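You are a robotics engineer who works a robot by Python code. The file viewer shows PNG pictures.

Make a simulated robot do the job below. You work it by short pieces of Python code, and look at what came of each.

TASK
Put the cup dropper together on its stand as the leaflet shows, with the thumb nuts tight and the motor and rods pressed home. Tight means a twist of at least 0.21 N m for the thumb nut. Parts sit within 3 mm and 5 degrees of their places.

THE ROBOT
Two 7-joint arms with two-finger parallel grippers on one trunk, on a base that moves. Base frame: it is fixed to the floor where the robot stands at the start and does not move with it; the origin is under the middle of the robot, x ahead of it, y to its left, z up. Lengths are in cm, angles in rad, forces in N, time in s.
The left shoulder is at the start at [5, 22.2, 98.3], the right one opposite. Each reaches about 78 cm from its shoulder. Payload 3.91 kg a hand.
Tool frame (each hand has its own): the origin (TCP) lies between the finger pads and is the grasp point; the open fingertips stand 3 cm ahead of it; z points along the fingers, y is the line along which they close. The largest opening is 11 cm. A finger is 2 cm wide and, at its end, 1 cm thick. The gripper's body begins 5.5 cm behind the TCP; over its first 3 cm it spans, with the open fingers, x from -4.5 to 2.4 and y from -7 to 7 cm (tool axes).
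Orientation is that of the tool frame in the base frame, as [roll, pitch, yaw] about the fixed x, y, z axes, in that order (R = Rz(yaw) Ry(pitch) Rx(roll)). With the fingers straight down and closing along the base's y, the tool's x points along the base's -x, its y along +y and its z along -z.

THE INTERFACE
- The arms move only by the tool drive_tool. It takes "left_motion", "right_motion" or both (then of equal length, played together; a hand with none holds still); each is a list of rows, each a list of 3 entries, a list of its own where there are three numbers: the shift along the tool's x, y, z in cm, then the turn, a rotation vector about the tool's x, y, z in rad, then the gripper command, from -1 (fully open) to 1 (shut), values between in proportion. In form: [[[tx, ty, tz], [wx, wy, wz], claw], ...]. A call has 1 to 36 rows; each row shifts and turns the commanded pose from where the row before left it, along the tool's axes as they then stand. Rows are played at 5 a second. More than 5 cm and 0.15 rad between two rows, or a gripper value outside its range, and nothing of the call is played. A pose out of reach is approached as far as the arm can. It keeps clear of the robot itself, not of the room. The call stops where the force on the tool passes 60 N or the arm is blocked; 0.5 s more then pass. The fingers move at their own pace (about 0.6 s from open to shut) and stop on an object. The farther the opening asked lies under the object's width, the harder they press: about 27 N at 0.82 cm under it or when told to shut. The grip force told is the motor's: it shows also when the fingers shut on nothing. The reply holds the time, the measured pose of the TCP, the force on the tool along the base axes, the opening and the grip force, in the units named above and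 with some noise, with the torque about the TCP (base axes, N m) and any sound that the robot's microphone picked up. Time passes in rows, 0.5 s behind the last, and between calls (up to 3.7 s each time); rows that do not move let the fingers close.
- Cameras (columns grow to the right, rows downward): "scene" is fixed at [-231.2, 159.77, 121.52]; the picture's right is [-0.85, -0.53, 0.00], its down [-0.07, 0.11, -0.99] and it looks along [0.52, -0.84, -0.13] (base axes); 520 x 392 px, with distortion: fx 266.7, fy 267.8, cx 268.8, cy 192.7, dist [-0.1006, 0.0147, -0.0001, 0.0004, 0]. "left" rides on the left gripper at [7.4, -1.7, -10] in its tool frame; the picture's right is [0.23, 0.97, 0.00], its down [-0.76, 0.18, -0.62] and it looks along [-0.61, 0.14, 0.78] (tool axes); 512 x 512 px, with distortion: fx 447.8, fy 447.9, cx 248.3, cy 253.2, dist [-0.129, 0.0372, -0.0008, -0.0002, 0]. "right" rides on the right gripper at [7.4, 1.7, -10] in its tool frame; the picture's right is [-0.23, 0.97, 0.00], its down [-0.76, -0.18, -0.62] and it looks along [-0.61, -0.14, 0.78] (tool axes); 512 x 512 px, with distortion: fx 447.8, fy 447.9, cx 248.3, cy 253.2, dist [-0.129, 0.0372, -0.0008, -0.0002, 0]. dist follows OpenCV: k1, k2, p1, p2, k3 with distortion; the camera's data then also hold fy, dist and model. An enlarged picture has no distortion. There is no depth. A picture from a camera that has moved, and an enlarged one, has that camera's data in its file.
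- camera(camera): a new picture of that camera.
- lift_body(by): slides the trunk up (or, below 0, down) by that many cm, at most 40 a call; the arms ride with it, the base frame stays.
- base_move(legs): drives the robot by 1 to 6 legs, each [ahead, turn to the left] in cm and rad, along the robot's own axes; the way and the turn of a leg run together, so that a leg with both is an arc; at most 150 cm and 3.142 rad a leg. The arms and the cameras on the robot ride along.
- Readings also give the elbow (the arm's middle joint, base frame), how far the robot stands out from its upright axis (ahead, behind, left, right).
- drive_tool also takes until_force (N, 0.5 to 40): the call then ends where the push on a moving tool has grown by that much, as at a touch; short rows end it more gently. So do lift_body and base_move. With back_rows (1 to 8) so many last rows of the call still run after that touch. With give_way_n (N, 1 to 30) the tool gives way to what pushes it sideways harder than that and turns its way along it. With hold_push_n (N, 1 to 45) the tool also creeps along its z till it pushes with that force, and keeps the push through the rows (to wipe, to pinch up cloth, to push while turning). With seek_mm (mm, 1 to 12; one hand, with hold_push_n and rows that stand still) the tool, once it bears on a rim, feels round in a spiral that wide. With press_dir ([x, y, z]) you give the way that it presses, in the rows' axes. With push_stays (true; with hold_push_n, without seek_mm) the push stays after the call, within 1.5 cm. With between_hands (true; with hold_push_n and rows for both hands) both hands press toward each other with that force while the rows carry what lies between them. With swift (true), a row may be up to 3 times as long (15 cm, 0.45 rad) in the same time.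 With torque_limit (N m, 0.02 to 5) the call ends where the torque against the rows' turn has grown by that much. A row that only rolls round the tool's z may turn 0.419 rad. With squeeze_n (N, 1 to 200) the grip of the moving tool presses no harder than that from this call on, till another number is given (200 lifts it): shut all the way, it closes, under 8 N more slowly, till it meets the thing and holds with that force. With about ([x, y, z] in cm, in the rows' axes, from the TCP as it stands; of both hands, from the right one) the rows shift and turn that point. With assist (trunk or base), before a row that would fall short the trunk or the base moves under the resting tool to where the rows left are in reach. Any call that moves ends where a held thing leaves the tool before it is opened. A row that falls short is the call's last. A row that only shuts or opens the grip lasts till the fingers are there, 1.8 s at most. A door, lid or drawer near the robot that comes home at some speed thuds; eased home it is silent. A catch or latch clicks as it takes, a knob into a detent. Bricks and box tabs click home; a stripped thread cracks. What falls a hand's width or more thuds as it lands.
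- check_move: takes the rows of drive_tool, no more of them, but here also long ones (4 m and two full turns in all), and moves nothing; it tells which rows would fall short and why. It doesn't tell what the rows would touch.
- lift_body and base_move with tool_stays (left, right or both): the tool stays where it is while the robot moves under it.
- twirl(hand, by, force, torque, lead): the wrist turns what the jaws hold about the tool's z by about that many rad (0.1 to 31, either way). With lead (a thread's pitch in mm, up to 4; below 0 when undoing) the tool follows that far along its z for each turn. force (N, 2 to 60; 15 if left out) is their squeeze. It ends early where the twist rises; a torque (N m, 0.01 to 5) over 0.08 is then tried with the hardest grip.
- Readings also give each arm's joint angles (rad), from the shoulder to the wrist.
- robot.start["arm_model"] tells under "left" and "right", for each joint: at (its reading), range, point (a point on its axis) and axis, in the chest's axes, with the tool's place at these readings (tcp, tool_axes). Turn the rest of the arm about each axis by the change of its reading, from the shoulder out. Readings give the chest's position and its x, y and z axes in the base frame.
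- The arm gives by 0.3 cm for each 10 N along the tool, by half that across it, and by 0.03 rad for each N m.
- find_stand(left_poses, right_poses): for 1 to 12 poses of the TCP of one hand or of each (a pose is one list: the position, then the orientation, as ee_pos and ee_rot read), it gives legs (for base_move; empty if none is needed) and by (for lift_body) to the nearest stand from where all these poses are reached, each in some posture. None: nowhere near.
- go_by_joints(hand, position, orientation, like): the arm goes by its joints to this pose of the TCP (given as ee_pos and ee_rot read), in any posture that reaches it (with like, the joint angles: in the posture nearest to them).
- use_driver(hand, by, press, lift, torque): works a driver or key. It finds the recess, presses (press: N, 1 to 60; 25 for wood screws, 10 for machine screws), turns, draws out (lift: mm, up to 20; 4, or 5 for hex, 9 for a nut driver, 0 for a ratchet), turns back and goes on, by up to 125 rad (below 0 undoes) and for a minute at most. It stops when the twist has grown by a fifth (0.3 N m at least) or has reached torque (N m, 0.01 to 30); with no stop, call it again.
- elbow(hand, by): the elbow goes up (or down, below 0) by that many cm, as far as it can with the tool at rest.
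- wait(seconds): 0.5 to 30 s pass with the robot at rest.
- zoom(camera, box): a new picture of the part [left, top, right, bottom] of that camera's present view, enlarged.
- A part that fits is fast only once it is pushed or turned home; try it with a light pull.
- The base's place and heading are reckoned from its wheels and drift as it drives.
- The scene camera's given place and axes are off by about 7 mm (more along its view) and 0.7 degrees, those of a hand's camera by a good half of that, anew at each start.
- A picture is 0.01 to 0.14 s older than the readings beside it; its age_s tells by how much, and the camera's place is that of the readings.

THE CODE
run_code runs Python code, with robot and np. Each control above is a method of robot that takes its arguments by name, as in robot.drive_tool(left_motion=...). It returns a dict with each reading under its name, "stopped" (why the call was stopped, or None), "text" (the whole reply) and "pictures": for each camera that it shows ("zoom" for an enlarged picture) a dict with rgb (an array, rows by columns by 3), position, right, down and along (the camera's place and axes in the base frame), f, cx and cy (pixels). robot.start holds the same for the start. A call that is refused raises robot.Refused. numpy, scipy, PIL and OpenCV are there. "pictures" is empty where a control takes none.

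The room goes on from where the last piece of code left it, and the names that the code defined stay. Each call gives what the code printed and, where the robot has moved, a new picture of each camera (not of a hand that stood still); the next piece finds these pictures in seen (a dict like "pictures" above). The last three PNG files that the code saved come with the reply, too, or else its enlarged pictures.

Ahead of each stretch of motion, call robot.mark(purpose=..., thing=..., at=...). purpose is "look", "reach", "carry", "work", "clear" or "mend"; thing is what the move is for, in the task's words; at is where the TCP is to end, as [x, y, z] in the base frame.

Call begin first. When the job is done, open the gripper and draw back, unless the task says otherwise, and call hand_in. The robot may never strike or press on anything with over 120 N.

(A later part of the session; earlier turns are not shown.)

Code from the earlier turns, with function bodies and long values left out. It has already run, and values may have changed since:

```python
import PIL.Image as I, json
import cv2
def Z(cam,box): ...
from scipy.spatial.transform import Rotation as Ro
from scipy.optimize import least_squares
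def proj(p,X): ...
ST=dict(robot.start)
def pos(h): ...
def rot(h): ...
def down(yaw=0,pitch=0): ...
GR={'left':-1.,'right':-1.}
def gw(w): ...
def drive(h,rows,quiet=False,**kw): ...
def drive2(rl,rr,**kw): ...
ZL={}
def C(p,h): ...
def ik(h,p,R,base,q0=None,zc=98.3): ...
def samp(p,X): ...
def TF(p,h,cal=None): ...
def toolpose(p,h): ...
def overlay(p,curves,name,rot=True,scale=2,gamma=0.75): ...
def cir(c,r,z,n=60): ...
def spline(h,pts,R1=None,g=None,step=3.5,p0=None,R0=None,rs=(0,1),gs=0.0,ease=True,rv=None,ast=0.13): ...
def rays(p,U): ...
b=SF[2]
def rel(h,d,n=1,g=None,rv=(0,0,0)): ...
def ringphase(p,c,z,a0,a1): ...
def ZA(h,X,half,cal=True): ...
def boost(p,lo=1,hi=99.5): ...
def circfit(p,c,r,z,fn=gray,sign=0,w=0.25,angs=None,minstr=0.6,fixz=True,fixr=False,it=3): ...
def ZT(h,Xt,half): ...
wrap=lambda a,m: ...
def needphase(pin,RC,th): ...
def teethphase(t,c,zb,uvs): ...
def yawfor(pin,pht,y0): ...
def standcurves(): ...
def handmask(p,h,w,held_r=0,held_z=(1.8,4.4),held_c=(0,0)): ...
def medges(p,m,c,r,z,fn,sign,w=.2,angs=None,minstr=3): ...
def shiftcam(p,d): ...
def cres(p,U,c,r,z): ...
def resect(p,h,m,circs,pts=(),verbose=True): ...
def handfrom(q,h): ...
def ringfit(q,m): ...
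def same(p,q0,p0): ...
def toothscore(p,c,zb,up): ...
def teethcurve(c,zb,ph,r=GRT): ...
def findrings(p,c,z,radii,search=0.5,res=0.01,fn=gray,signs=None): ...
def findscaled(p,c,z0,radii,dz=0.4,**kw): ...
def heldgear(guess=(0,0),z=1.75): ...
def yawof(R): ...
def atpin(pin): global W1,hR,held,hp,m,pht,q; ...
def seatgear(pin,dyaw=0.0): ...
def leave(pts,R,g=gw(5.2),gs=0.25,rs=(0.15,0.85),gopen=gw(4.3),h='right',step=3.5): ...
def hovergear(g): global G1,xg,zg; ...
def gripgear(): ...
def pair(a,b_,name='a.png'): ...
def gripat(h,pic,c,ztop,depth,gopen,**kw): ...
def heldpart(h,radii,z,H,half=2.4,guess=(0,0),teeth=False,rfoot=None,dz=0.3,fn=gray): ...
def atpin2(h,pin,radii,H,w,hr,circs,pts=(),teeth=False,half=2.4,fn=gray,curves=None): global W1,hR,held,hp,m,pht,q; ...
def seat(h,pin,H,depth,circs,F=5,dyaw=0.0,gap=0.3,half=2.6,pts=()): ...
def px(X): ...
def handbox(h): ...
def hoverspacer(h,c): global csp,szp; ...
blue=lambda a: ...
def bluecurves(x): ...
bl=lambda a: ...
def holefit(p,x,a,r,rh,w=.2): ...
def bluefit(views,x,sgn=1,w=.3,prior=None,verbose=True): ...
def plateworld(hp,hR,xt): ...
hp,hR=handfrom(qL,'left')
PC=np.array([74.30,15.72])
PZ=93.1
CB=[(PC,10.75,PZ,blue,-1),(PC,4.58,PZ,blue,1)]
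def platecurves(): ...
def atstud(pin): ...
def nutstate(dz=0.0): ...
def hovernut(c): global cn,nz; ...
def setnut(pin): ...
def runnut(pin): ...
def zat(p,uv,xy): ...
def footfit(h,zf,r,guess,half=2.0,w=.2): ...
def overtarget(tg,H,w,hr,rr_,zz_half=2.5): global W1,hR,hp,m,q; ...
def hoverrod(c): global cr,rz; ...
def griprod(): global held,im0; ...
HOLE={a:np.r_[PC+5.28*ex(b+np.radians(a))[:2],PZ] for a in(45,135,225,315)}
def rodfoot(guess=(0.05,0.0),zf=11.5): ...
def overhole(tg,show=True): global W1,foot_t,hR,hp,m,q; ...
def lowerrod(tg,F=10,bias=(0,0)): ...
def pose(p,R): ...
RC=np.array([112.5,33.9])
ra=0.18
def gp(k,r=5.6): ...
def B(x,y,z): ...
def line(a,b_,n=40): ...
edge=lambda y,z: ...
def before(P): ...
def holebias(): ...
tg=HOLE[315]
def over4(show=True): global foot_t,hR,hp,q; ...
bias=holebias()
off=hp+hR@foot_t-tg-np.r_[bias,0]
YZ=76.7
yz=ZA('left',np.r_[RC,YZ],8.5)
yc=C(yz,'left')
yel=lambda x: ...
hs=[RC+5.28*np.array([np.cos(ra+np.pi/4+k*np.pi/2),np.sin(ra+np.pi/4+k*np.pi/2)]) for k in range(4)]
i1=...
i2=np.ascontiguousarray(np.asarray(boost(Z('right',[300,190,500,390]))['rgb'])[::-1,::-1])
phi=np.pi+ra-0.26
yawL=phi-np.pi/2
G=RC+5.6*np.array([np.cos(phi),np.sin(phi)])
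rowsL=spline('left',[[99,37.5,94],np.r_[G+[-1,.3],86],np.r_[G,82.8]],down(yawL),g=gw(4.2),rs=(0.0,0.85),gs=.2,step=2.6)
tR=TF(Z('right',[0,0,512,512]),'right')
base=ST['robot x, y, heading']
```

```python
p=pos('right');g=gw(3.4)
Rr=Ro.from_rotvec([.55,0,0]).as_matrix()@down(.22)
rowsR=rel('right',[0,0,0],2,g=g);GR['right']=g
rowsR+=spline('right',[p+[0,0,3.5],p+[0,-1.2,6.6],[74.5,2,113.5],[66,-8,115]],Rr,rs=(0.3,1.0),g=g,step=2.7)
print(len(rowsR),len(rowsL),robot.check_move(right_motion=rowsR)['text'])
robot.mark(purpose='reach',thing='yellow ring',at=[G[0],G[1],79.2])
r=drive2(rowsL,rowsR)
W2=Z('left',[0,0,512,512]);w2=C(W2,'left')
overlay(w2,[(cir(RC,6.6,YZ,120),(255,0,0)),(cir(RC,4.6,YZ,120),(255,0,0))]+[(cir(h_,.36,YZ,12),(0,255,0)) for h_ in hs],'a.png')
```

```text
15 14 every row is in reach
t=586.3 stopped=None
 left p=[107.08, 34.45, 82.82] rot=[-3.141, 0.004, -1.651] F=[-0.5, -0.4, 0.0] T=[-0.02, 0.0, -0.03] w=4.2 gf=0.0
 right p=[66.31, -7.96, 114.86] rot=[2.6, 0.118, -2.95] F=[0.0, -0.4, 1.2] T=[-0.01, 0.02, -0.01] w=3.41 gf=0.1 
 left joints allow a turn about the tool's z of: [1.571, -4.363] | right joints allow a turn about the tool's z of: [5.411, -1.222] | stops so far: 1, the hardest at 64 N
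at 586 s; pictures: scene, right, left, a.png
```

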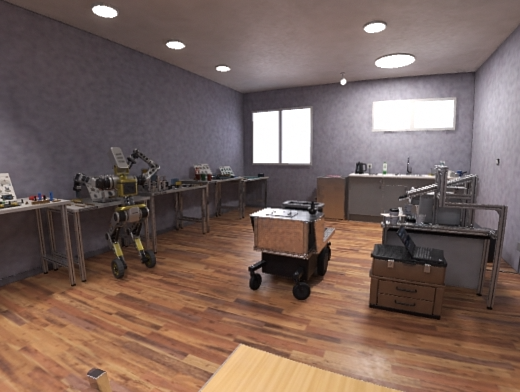

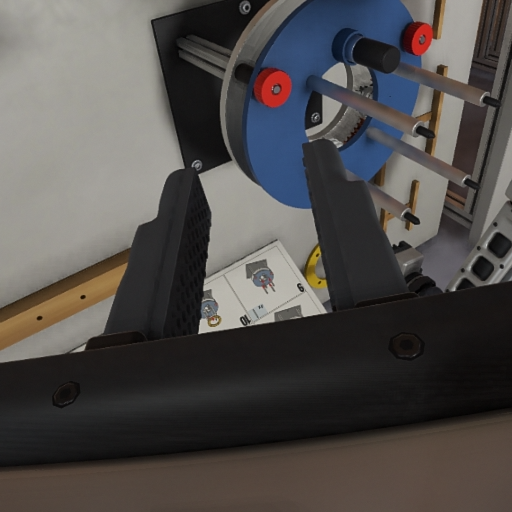

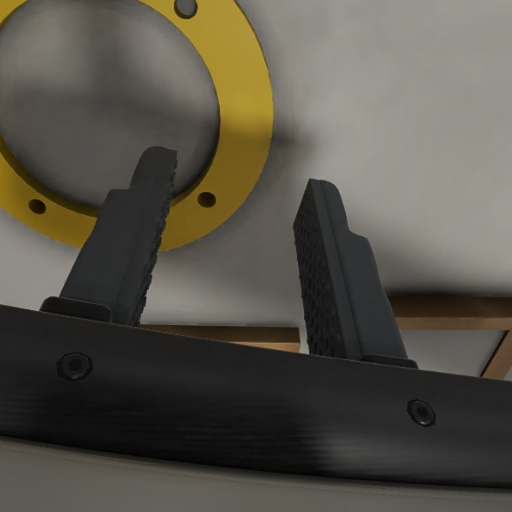

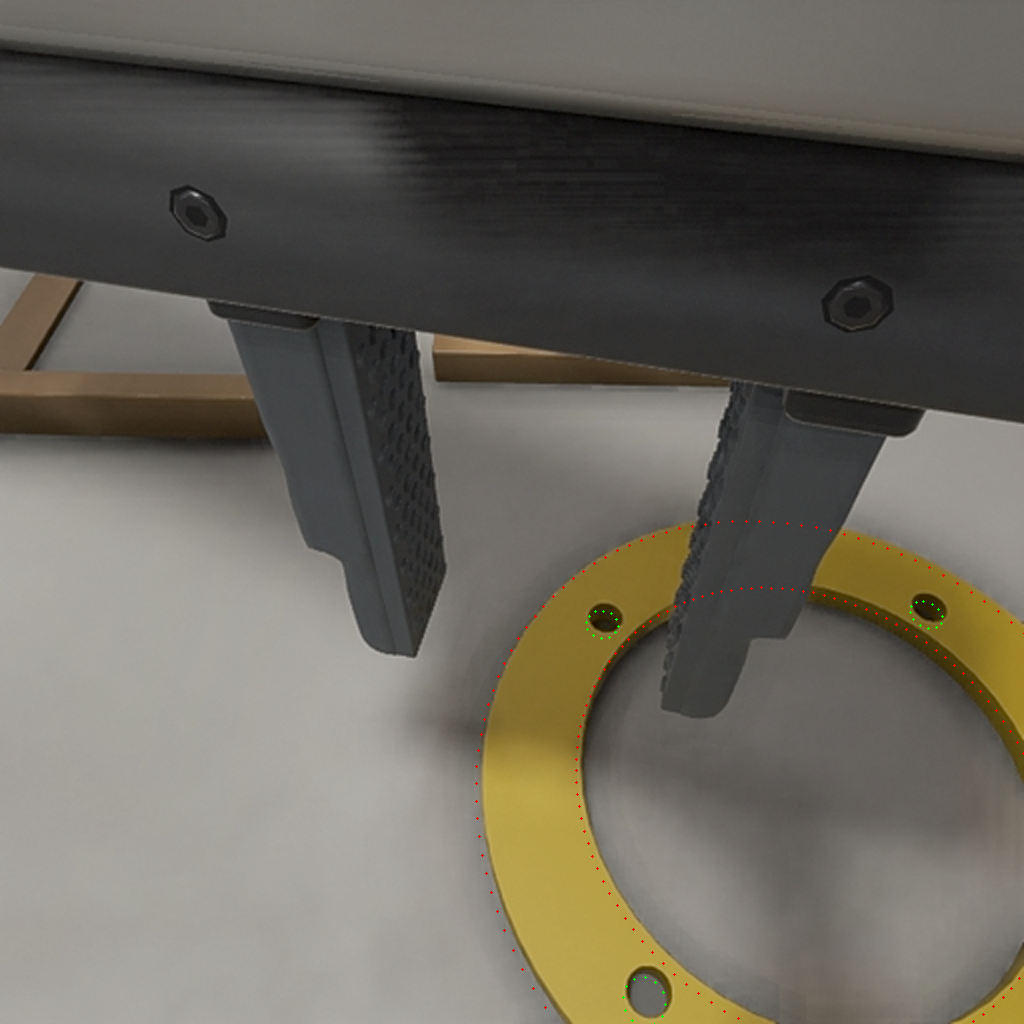

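```python
def ringpts(x,r,an,dz=0):
    Rr_=Ro.from_rotvec([x[3],x[4],0]).as_matrix();an=np.asarray(an,float)
    return x[:3]+np.stack([r*np.cos(an),r*np.sin(an),0*an+dz],-1)@Rr_.T
def local(p,U,x,dz):
    Rr_=Ro.from_rotvec([x[3],x[4],0]).as_matrix();o=(p['position']-x[:3])@Rr_;d=rays(p,U)@Rr_
    return (o+d*((dz-o[2])/d[:,2])[:,None])[:,:2]
def edge_at(p,x,c,r,an,dz,fn,sign,w,minstr):
    from scipy.ndimage import gaussian_filter1d
    Rr_=Ro.from_rotvec([x[3],x[4],0]).as_matrix();rs=np.linspace(r-w,r+w,61);A,Q=np.meshgrid(an,rs,indexing='ij')
    X=x[:3]+np.stack([c[0]+Q*np.cos(A),c[1]+Q*np.sin(A),0*A+dz],-1)@Rr_.T;g=fn(samp(p,X));out=[]
    for i in range(len(an)):
        if np.isnan(g[i]).any(): continue
        d=gaussian_filter1d(g[i],2,order=1)*sign;k=np.argmax(d)
        if 2<k<58 and d[k]*10>minstr: out.append(proj(p,X[i,k])[0])
    return np.array(out).reshape(-1,2)
def ringfit(views,x0,up=1,prior=None,ws=(.3,.15,.08),holes=True):
    """x: centre of top face(3), tilt(2), angle of a hole, Ro, Ri, thickness, hole radius. views: (picture,mask)"""
    x=np.array(x0,float);x0=x.copy();prior=np.array([9,9,.5,.01,.01,1,.2,.2,.2,.1] if prior is None else prior)
    for w in ws:
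        S_=[]
        for p,m in views:
            an=np.radians(np.arange(0,360,3.));o=(p['position']-x[:3])
            nrm=np.c_[np.cos(an),np.sin(an)]
            def keep(U):
                if m is None or not len(U): return U
                md=cv2.dilate(m,np.ones((9,9),'uint8'));ii=np.clip(np.round(U).astype(int),0,511);return U[(md[ii[:,1],ii[:,0]]==0)&(U.min(1)>3)&(U.max(1)<508)]
            for j,sg in ((6,-1),(7,1)):
                vis=(-sg*(nrm@o[:2]-x[j]))>0
                for bot,sel in ((0,~vis),(1,vis)):
                    U=keep(edge_at(p,x,(0,0),x[j],an[sel],-up*x[8]*bot,yel,sg,w,4)) if sel.any() else []
                    if len(U): S_.append((p,U,j,bot,None))
            if holes:
              for k in range(4):
                a=x[5]+k*np.pi/2;c=5.28*np.array([np.cos(a),np.sin(a)])
                U=keep(edge_at(p,x,c,x[9],np.radians(np.arange(0,360,15.)),0,gray2,1,min(w,.2),4))
                if len(U)>5: S_.append((p,U,9,0,k))
        def res(x):
            o=[]
            for p,U,j,bot,k in S_:
                L_=local(p,U,x,-up*x[8]*bot)
                if k is not None: a=x[5]+k*np.pi/2;L_=L_-5.28*np.array([np.cos(a),np.sin(a)])
                o.append(np.hypot(*L_.T)-x[j])
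            return o
        x=least_squares(lambda x:np.concatenate([e/0.02 for e in res(x)]+[(x-x0)/prior]),x,loss='soft_l1',f_scale=1).x
    print(x.round(3),[(j,bot,k,len(U),round(float(np.median(np.abs(e))),3)) for (p,U,j,bot,k),e in zip(S_,res(x))])
    return x
gray2=lambda x:(x[...,0]+x[...,1])/2-0.7*x[...,2]
def ringcurves(x,up=1):
    an=np.radians(np.arange(0,360,3.));Rr_=Ro.from_rotvec([x[3],x[4],0]).as_matrix()
    cs=[(ringpts(x,x[6],an),(255,0,0)),(ringpts(x,x[7],an),(255,0,0))]
    for k in range(4): cs.append((ringpts(x,x[9],an[::8])+ringpts(x,5.28,[x[5]+k*np.pi/2])-x[:3],(0,255,0)))
    return cs
mL=handmask(W2,'left',4.2)
xr=ringfit([(w2,mL)],[112.6,34.0,76.7,0,0,ra+np.pi/4,6.6,4.6,.6,.37])
overlay(w2,ringcurves(xr),'a.png');print(toolpose(W2,'left')[0],pos('left'))
```

```text
[112.557  34.035  76.82   -0.005   0.      0.967   6.541   4.597   0.652   0.382] [(6, 0, None, 34, 0.013), (6, 1, None, 10, 0.018), (7, 0, None, 26, 0.012), (7, 1, None, 33, 0.027), (9, 0, 0, 24, 0.007), (9, 0, 1, 24, 0.009), (9, 0, 2, 22, 0.006)]
[107.088  34.565  82.849] [107.08  34.45  82.82]
at 586 s; pictures: a.png
```

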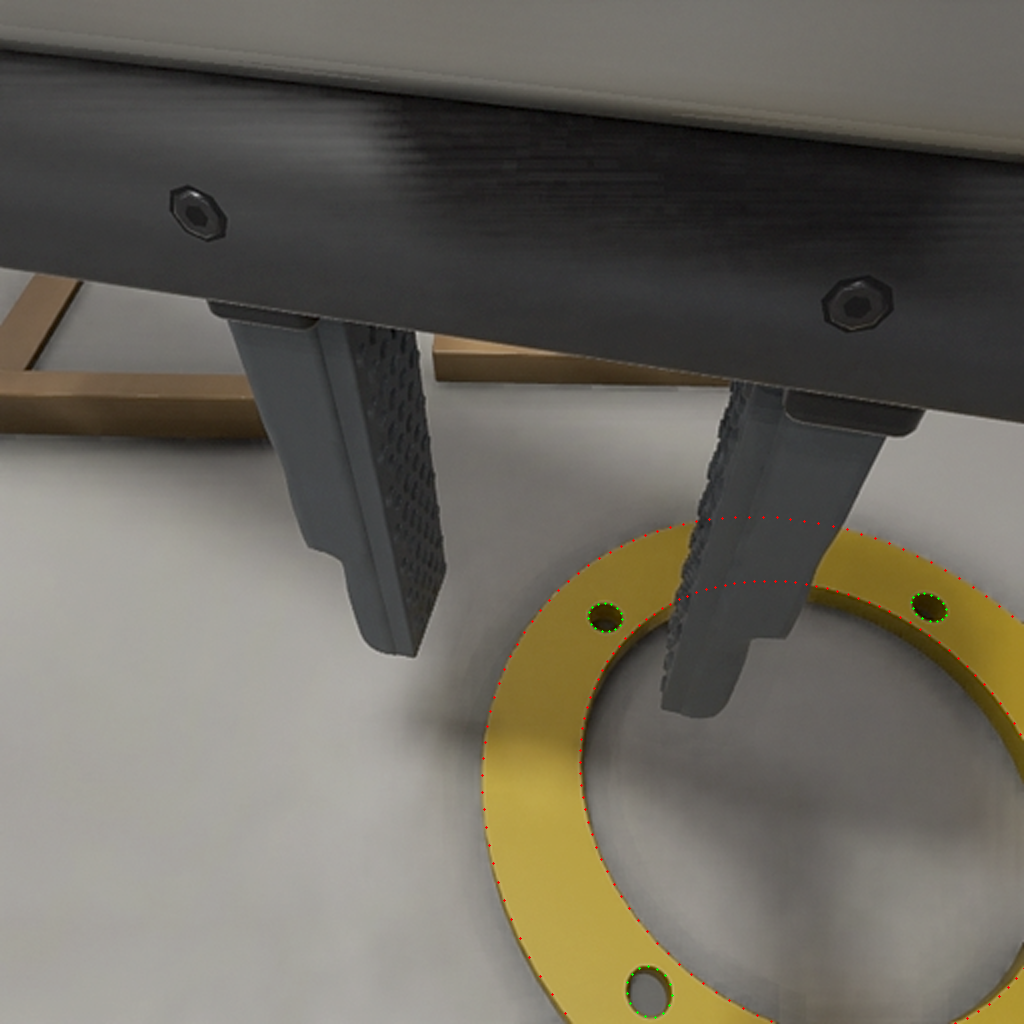

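```python
tp,tR_=toolpose(W2,'left');ph=yawof(rot('left'))+np.pi/2
G=xr[:2]+5.57*np.array([np.cos(ph),np.sin(ph)]);d=np.r_[G,xr[2]-.62+3.06]-tp;print(ph,d)
g=gw(3.4)
r=drive('left',rel('left',[d[0],d[1],d[2]+.8],2,g=g)+rel('left',[0,0,-.8],3,g=g),until_force=4)
W2=Z('left',[0,0,512,512]);t2=TF(W2,'left');mL=handmask(W2,'left',3.4)
def w2t(x,tp,tR):
    a=x[5];v=tR.T@[np.cos(a),np.sin(a),0];return np.r_[tR.T@(x[:3]-tp),0,0,np.arctan2(v[1],v[0]),x[6:]]
PRI=[9,9,.5,.01,.01,1,.02,.02,.03,.01]
xt=ringfit([(t2,mL)],w2t(xr,*toolpose(W2,'left')),up=-1,prior=PRI)
zz=ZT('left',[0,0,2.7],3.0)
pair(overlay(t2,ringcurves(xt),None),overlay(boost(TF(zz,'left')),ringcurves(xt),None,gamma=1))
```

```text
3.06138898038469 [-0.083 -0.084 -3.589]
t=588.5 stopped=None
 left p=[107.1, 34.27, 79.08] rot=[-3.141, 0.004, -1.651] F=[0.0, -0.3, 0.2] T=[0.04, 0.01, 0.02] w=3.39 gf=0.0 
 left joints allow a turn about the tool's z of: [1.571, -4.363] | stops so far: 1, the hardest at 64 N
[-0.098 -5.502  2.475 -0.001  0.005 -2.619  6.535  4.591  0.623  0.384] [(6, 0, None, 24, 0.013), (6, 1, None, 14, 0.044), (7, 0, None, 37, 0.008), (7, 1, None, 20, 0.018), (9, 0, 0, 20, 0.007), (9, 0, 2, 24, 0.007), (9, 0, 3, 24, 0.007)]
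at 588 s; pictures: scene, left, a.png
```

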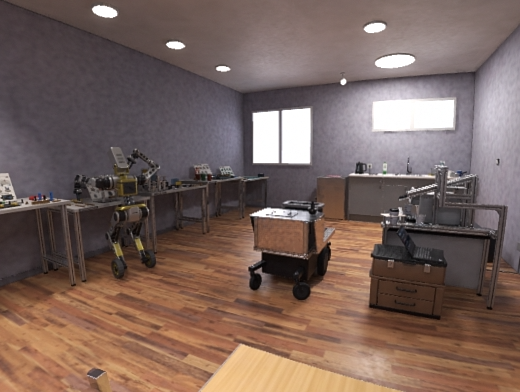

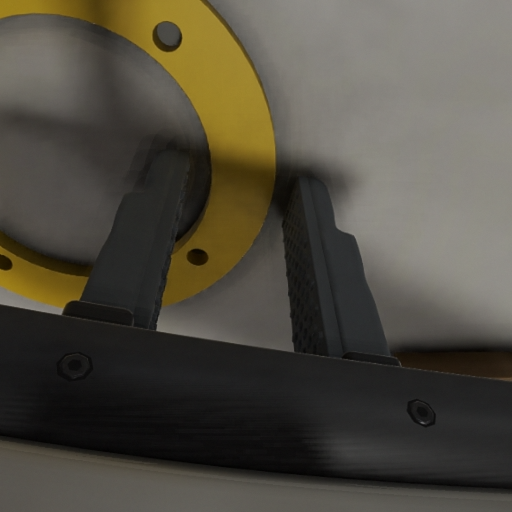

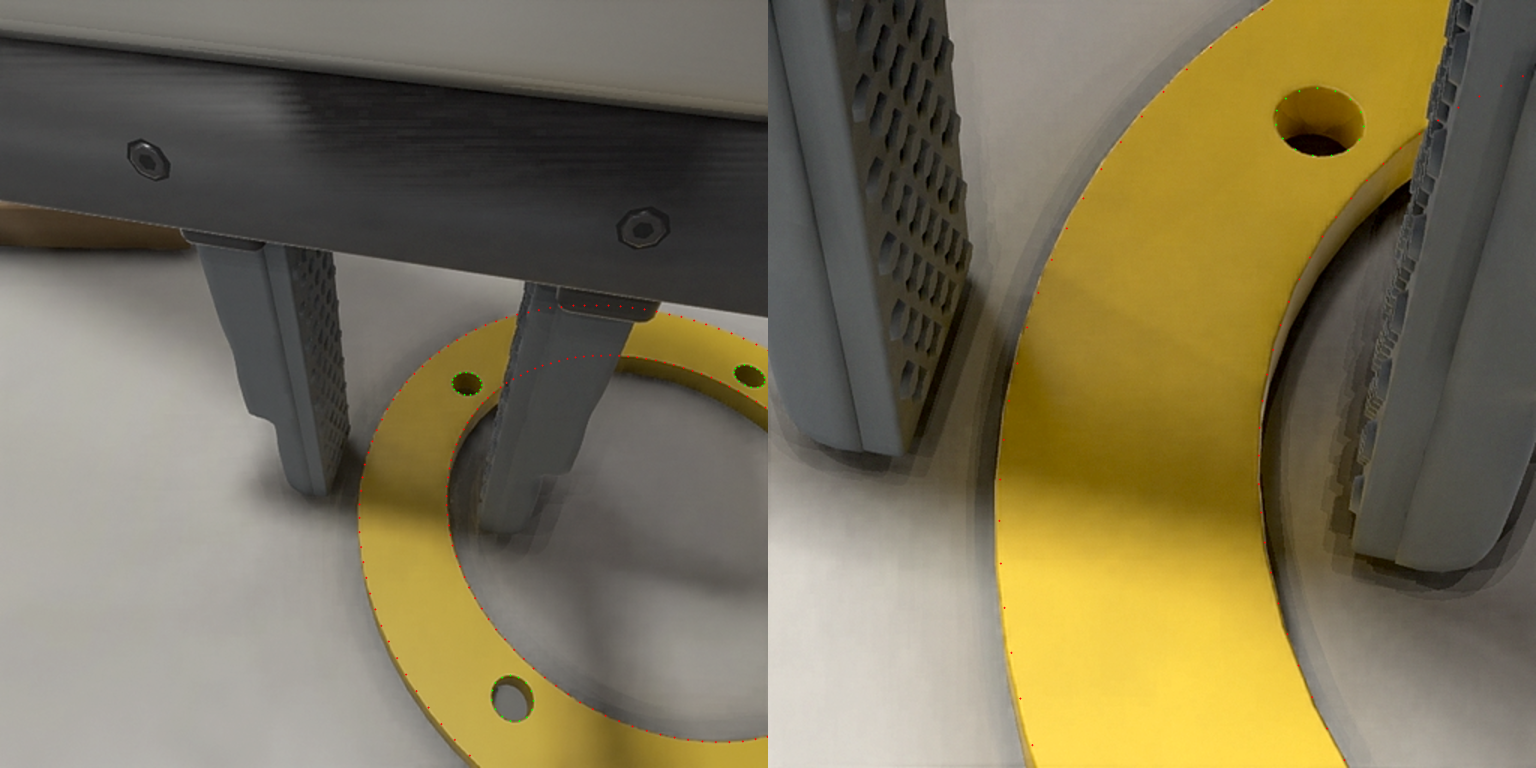

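```python
r=drive('left',rel('left',[0,0,0],2,g=1.0))
assert 1.7<ST['left_gripper_width']<2.3
robot.mark(purpose='carry',thing='yellow ring',at=[68.8,15.3,108.1])
r=drive('left',rel('left',[0,0,.8],1)+rel('left',[-.3,0,2.2],1))
def heldring(x0,show=True,tilt=.08):
    global W2,t2,mL
    W2=Z('left',[0,0,512,512]);t2=TF(W2,'left');mL=handmask(W2,'left',ST['left_gripper_width'])
    x=ringfit([(t2,mL)],x0,up=-1,prior=[9,9,.3,tilt,tilt,1,.01,.01,.02,.01])
    if show:
        zz=ZT('left',[0,0,2.7],3.0)
        pair(overlay(t2,ringcurves(x),None),overlay(boost(TF(zz,'left')),ringcurves(x),None,gamma=1))
    return x
xh=heldring(xt)
```

```text
t=589.2 stopped=None
 left p=[107.1, 34.28, 79.07] rot=[-3.141, 0.004, -1.651] F=[-0.3, -0.1, -0.6] T=[-0.04, 0.02, 0.01] w=1.97 gf=27.3 
 left joints allow a turn about the tool's z of: [1.571, -4.363] | stops so far: 1, the hardest at 64 N
t=590.1 stopped=None
 left p=[106.69, 34.26, 82.1] rot=[-3.141, 0.004, -1.651] F=[-0.2, -0.1, -0.5] T=[-0.01, 0.03, -0.03] w=1.97 gf=27.1 
 left joints allow a turn about the tool's z of: [1.745, -4.363] | stops so far: 1, the hardest at 64 N
[-0.015 -5.513  2.427  0.001  0.008 -2.61   6.544  4.584  0.629  0.385] [(6, 0, None, 8, 0.018), (6, 1, None, 13, 0.013), (7, 0, None, 30, 0.007), (7, 1, None, 16, 0.009), (9, 0, 0, 18, 0.008), (9, 0, 2, 24, 0.005)]
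at 590 s; pictures: scene, left, a.png
```

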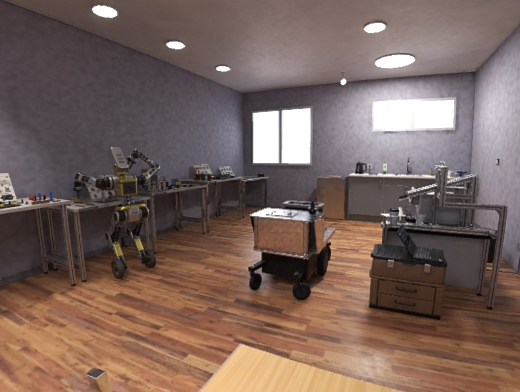

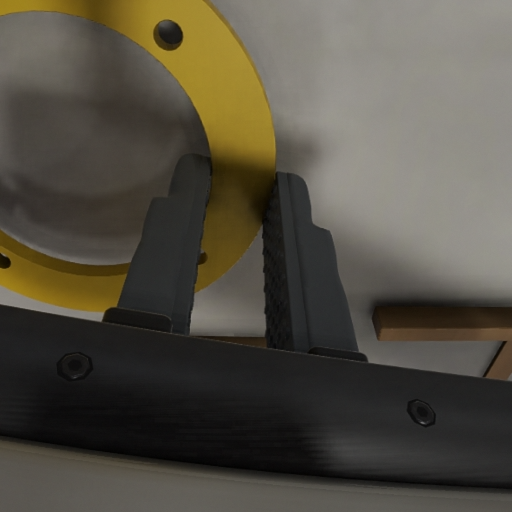

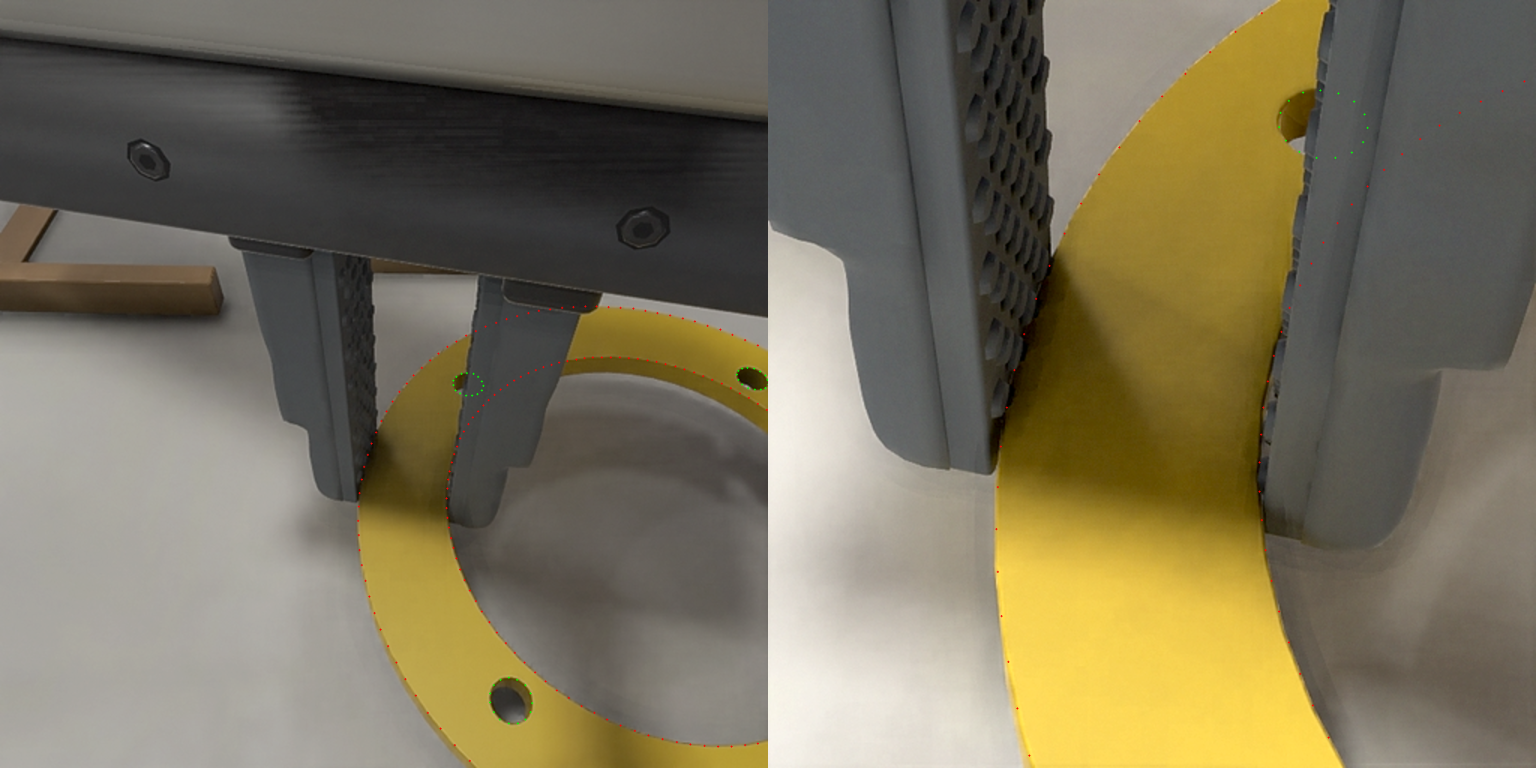

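```python
yawT=b+np.pi/4-np.pi+xh[5]+2*np.pi;print(yawT)
Rt=down(yawT);hvL=np.r_[PC,108.2]-Rt@xh[:3];print(hvL)
rows=spline('left',[[102,35,91],[93,34,104],[84,30,112],[73.5,21,113],hvL+[.3,.3,1.5],hvL],Rt,step=3.0,rs=(.1,.8))
c=robot.check_move(left_motion=rows)['text'];print(len(rows),c);assert 'every row' in c
robot.mark(purpose='carry',thing='yellow ring',at=[hvL[0],hvL[1],108.1])
r=drive('left',rows)
xh=heldring(xh,show=False)
w2=C(W2,'left');SZ=105.05
pins=[(cir(HOLE[a][:2],.6,SZ,24),(0,255,255)) for a in HOLE]+[(cir(HOLE[a][:2],.08,SZ+1.45,8),(255,0,255)) for a in HOLE]
zr=C(ZA('right',np.r_[PC,106.5],8.5),'right')
pair(overlay(w2,pins+platecurves(),None),overlay(boost(zr),pins,None,gamma=1))
```

```text
1.4373303062972589
[ 68.834  16.439 110.627]
22 every row is in reach
t=594.9 stopped=None
 left p=[69.07, 16.58, 110.73] rot=[3.14, -0.002, -1.706] F=[0.6, 0.5, 0.0] T=[-0.02, 0.05, 0.02] w=1.97 gf=26.6 
 left joints allow a turn about the tool's z of: [0.524, -3.491] | stops so far: 1, the hardest at 64 N
[-0.002 -5.513  2.429  0.003  0.011 -2.609  6.555  4.58   0.62   0.384] [(6, 0, None, 7, 0.024), (6, 1, None, 13, 0.008), (7, 0, None, 30, 0.006), (7, 1, None, 16, 0.018), (9, 0, 0, 18, 0.005), (9, 0, 2, 24, 0.003)]
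at 595 s; pictures: scene, left, a.png
```

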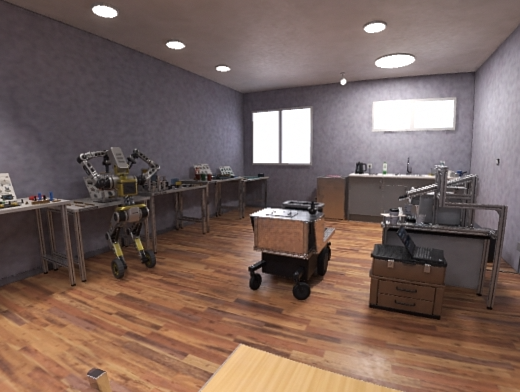

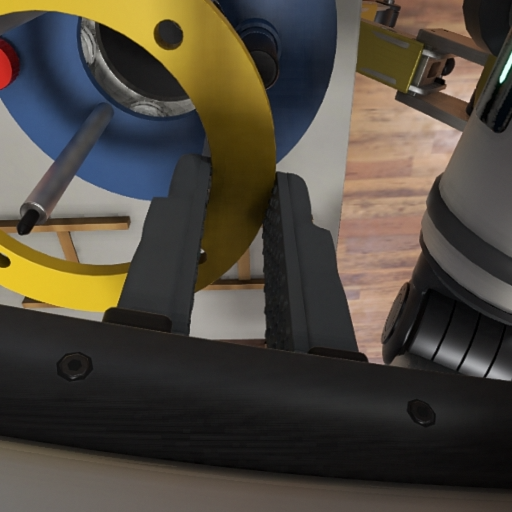

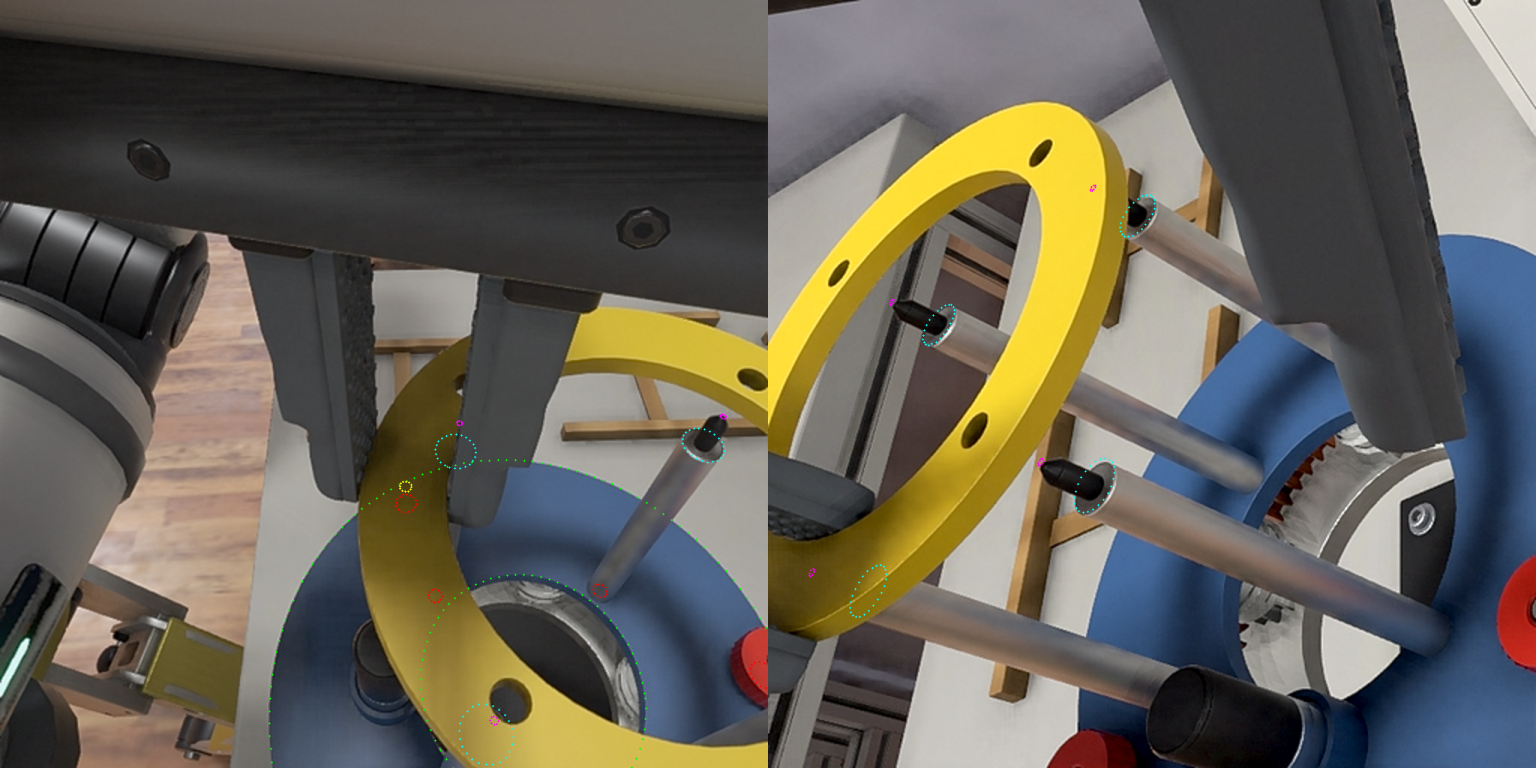

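```python
def ringmask(p,x,up):
    m=np.zeros(np.asarray(p['rgb']).shape[:2],'uint8');an=np.radians(np.arange(0,361,6.))
    for i in range(60):
        X=np.vstack([ringpts(x,r_,an[i:i+2],dz) for r_ in(x[6]+.05,x[7]-.05) for dz in(0,-up*x[8])])
        if ((X-p['position'])@p['along']).min()>3 and np.abs((X-p['position'])@np.array([p['right'],p['down']]).T/((X-p['position'])@p['along'])[:,None]).max()<1.0:
            cv2.fillConvexPoly(m,cv2.convexHull(np.clip(proj(p,X),-3000,3000).astype('int32')),1)
    return m
def t2w(x,tp,tR):
    Rr_=tR@Ro.from_rotvec([x[3],x[4],0]).as_matrix();n=-Rr_[:,2];v=Rr_@[np.cos(x[5]),np.sin(x[5]),0]
    a=np.arctan2(v[1],v[0]);a=(a-b)%(np.pi/2)+b
    return np.r_[tp+tR@x[:3],-n[1],n[0],a,x[6:]]
w2=C(W2,'left');m2=np.maximum(mL,ringmask(t2,xh,-1))
za=same(ZA('left',np.r_[HOLE[45][:2],105.6],1.8),w2,None);c45,s=findrings(za,HOLE[45][:2],SZ,[0.6],search=.4);print('rod45',c45-HOLE[45][:2],s)
q2,Us=resect(w2,'left',m2,CB[:1],pts=[(np.r_[HOLE[45][:2],SZ],proj(w2,np.r_[c45,SZ])[0])]);hpL,hRL=handfrom(q2,'left')
xw=t2w(xh,hpL,hRL);print('left: ring - place',(xw[:2]-PC).round(3),xw[2].round(2),xw[3:5].round(4),(xw[5]-b-np.pi/4).round(4))
zb=same(ZA('left',np.r_[HOLE[225][:2],106.6],1.3),q2,None)
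pair(overlay(boost(same(za,q2,None)),pins,None,gamma=1),overlay(boost(zb),pins+ringcurves(xw),None,gamma=1))
zr=C(ZA('right',np.r_[PC,106.5],8.5),'right')
xr2=ringfit([(zr,None)],xw,up=1,prior=[9,9,9,.05,.05,1,.005,.005,.01,.01])
for a in (45,225):
    z_=same(ZA('right',np.r_[HOLE[a][:2],105.6],1.5),zr,None);c,s=findrings(z_,HOLE[a][:2],SZ,[0.6],search=.4);print(a,c-HOLE[a][:2],s)
    if a==45: ia=overlay(boost(z_),pins,None,gamma=1)
    else: ib=overlay(boost(z_),pins,None,gamma=1)
print('right: ring - place',(xr2[:2]-PC).round(3),xr2[2].round(2),xr2[3:5].round(4),(xr2[5]-b-np.pi/4).round(4))
I.fromarray(cv2.resize(np.hstack([overlay(boost(zr),pins+ringcurves(xr2),None,gamma=1),ia,ib]),(1536,512),interpolation=cv2.INTER_AREA)).save('b.png')
```

```text
rod45 [-0.01  0.04] 0.511
resect [-0.01 -0.01  0.06] [0.0003, -0.0003, -0.0001] [(54, -0.0, 0.017)]
left: ring - place [ 0.074 -0.001] 108.28 [-0.012  0.001] -0.0009
[ 74.347  15.68  108.159  -0.007   0.007   0.905   6.554   4.583   0.656   0.372] [(6, 0, None, 38, 0.021), (6, 1, None, 48, 0.009), (7, 0, None, 54, 0.008), (7, 1, None, 52, 0.013), (9, 0, 0, 24, 0.013), (9, 0, 2, 24, 0.007), (9, 0, 3, 24, 0.011)]
45 [-0.08 -0.08] 0.454
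225 [-0.07 -0.03] 0.535
right: ring - place [ 0.047 -0.04 ] 108.16 [-0.007  0.007] -0.0007
at 595 s; pictures: a.png, b.png
```

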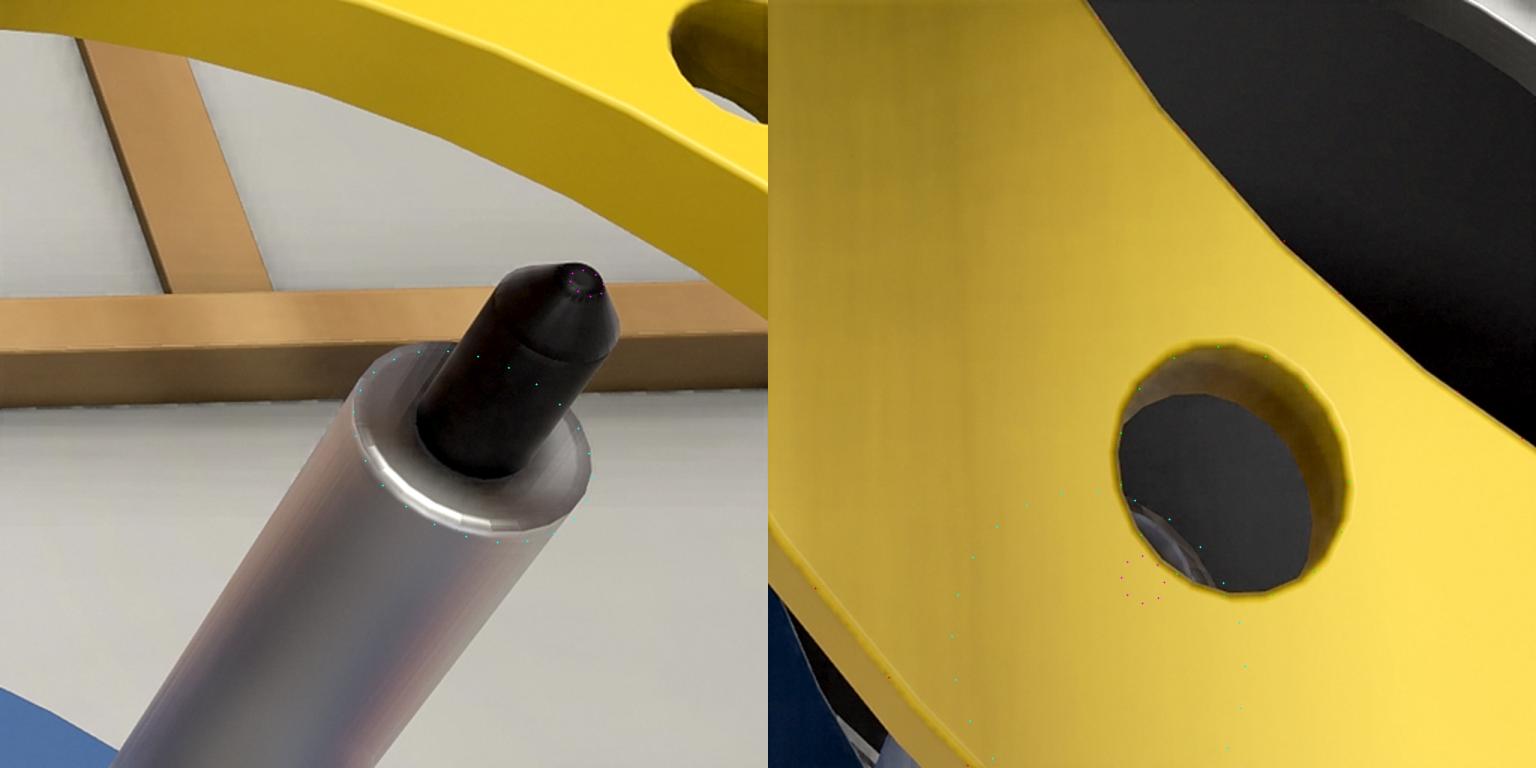

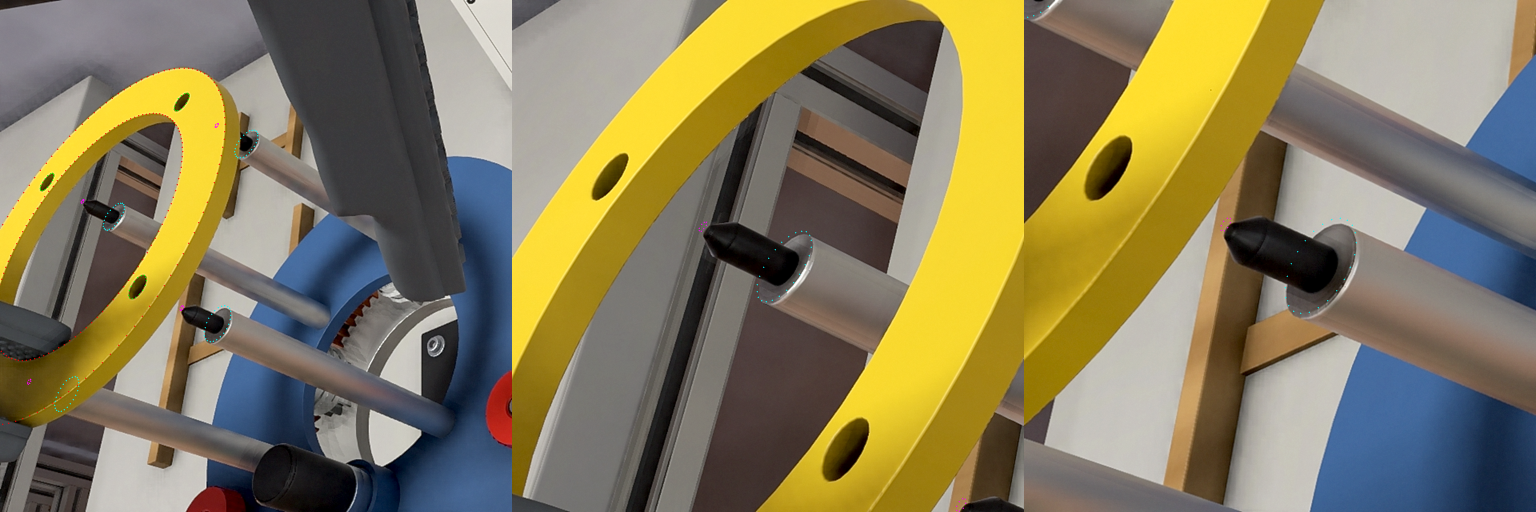

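```python
rows=rel('left',[-.09,0,-.8],1,rv=(.008,0,0))+rel('left',[0,0,-2.1],8)
r=drive('left',rows,until_force=4)
def ringcheck(x0=None):
    global xr2,zr
    zr=C(ZA('right',np.r_[PC,105.5],8.5),'right');pts=[]
    x0=t2w(xh,pos('left'),rot('left')) if x0 is None else x0
    xr2=ringfit([(zr,None)],x0,up=1,prior=[9,9,9,.05,.05,1,.005,.005,.01,.01],holes=False)
    print('right: ring - place',(xr2[:2]-PC).round(3),xr2[2].round(2),xr2[3:5].round(4))
    L_=C(Z('left',[0,0,330,330]),'left')
    pair(overlay(boost(zr),[],None,gamma=1),overlay(boost(L_),[],None,gamma=1))
ringcheck()
```

```text
t=597.4 stopped=stopped in row 9 (left hand): the force on the tool changed by as much as was asked; the commanded pose now lies on the row's line, as far along as the tool got
 left p=[68.89, 16.52, 108.31] rot=[-3.141, -0.002, -1.706] F=[-0.1, 1.2, -0.5] T=[-0.03, -0.04, -0.04] w=1.97 gf=26.8 
 left joints allow a turn about the tool's z of: [0.698, -0.873] | heard: pop, pop | stops so far: 1, the hardest at 64 N | stopped in row 9 (left hand): the force on the tool changed by as much as was asked; the commanded pose now lies on the row's line, as far along as the tool got
[ 74.25   15.776 105.701   0.001  -0.      0.903   6.548   4.593   0.662   0.384] [(6, 0, None, 56, 0.014), (6, 1, None, 46, 0.014), (7, 0, None, 53, 0.013), (7, 1, None, 51, 0.016)]
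right: ring - place [-0.05   0.056] 105.7 [ 0.001 -0.   ]
at 598 s; pictures: scene, left, a.png
```

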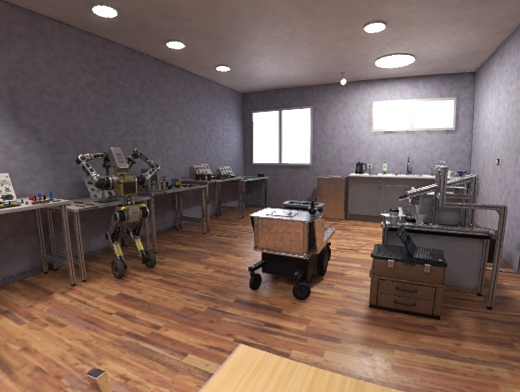

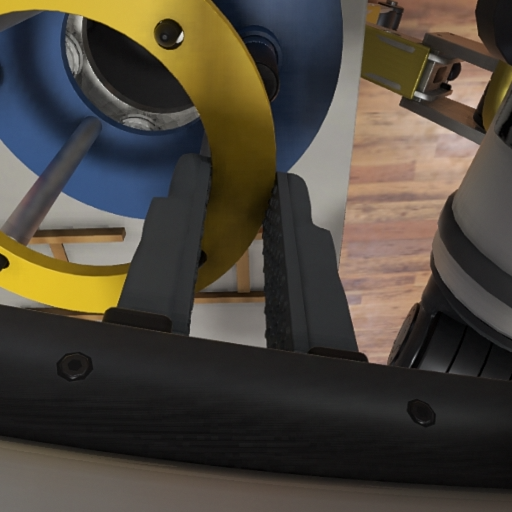

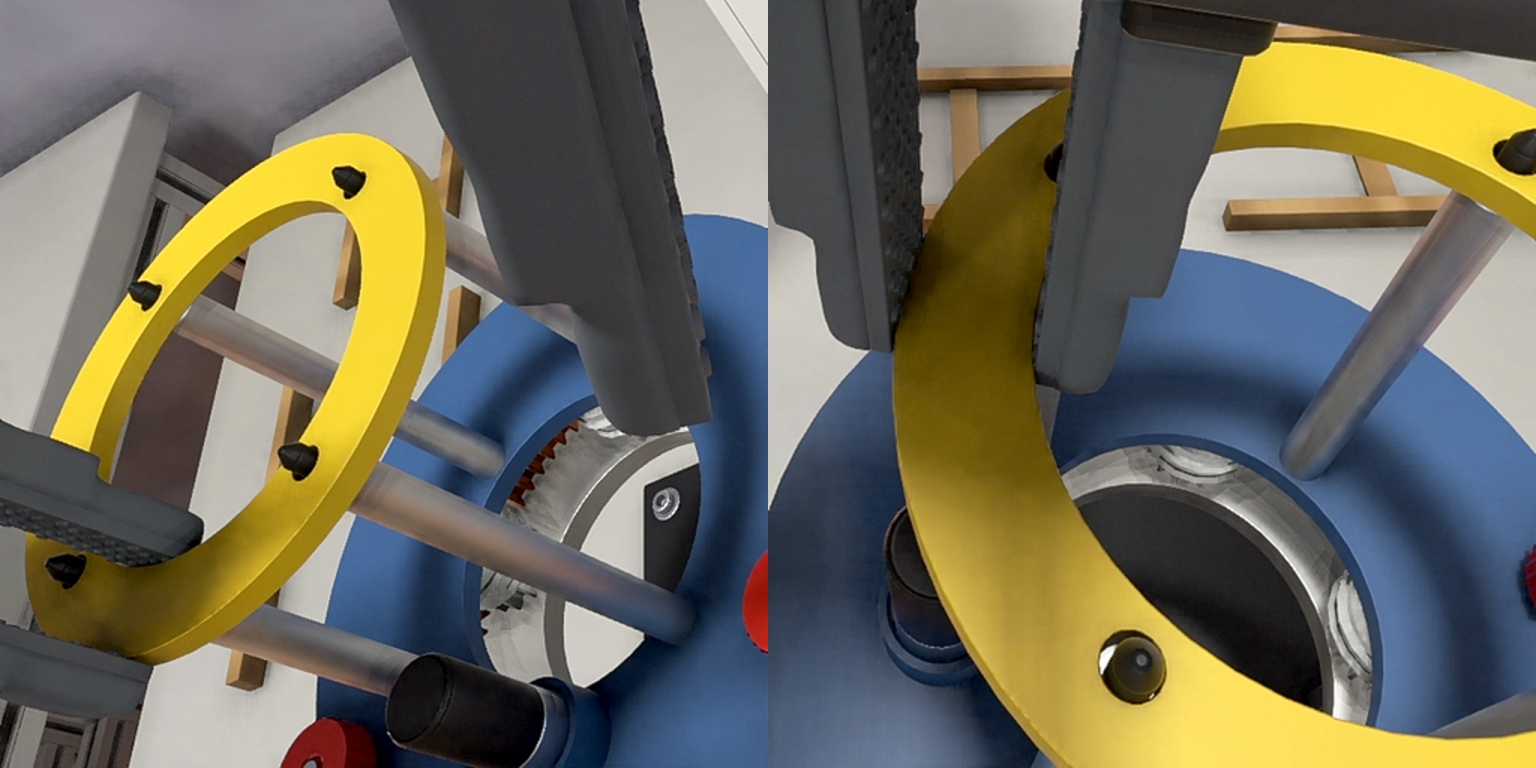

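```python
print(r['text'][-500:])
ims=[]
for h,a in (('right',225),('right',45),('left',45),('left',315),('left',135),('right',135)):
    try:
        z_=C(ZA(h,HOLE[a]+[0,0,.3],1.4),h)
        ims.append(cv2.resize(overlay(boost(z_),[(cir(HOLE[a][:2],.6,PZ,24),(0,255,255))],None,gamma=1),(512,512),interpolation=cv2.INTER_AREA))
    except Exception as e: print(h,a,e);ims.append(np.zeros((512,512,3),'uint8'))
I.fromarray(np.vstack([np.hstack(ims[:3]),np.hstack(ims[3:])])).save('a.png')
ims=[]
for h,a in (('right',225),('right',45),('right',315),('right',135),('left',225),('left',45)):
    z_=C(ZA(h,np.r_[HOLE[a][:2],105.6],1.5),h)
    ims.append(cv2.resize(overlay(boost(z_),pins,None,gamma=1),(512,512),interpolation=cv2.INTER_AREA))
I.fromarray(np.vstack([np.hstack(ims[:3]),np.hstack(ims[3:])])).save('b.png')
```

```text
ow a turn about the tool's z of: [0.698, -0.873]
trunk travel left (down, up): [-22.8, 25.5]
robot x, y, heading: [44.42, 11.67, -0.084]
stands out: [29.8, 29.3, 40.8, 53.5]
chest position: [44.21, 11.58, 98.58]
chest axes: [[0.996, -0.0892, 0.0], [0.0892, 0.996, 0.0], [0.0, 0.0, 1.0]]
heard: pop, pop
stops so far: 1, the hardest at 64 N
stopped in row 9 (left hand): the force on the tool changed by as much as was asked; the commanded pose now lies on the row's line, as far along as the tool got
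at 598 s; pictures: a.png, b.png
```

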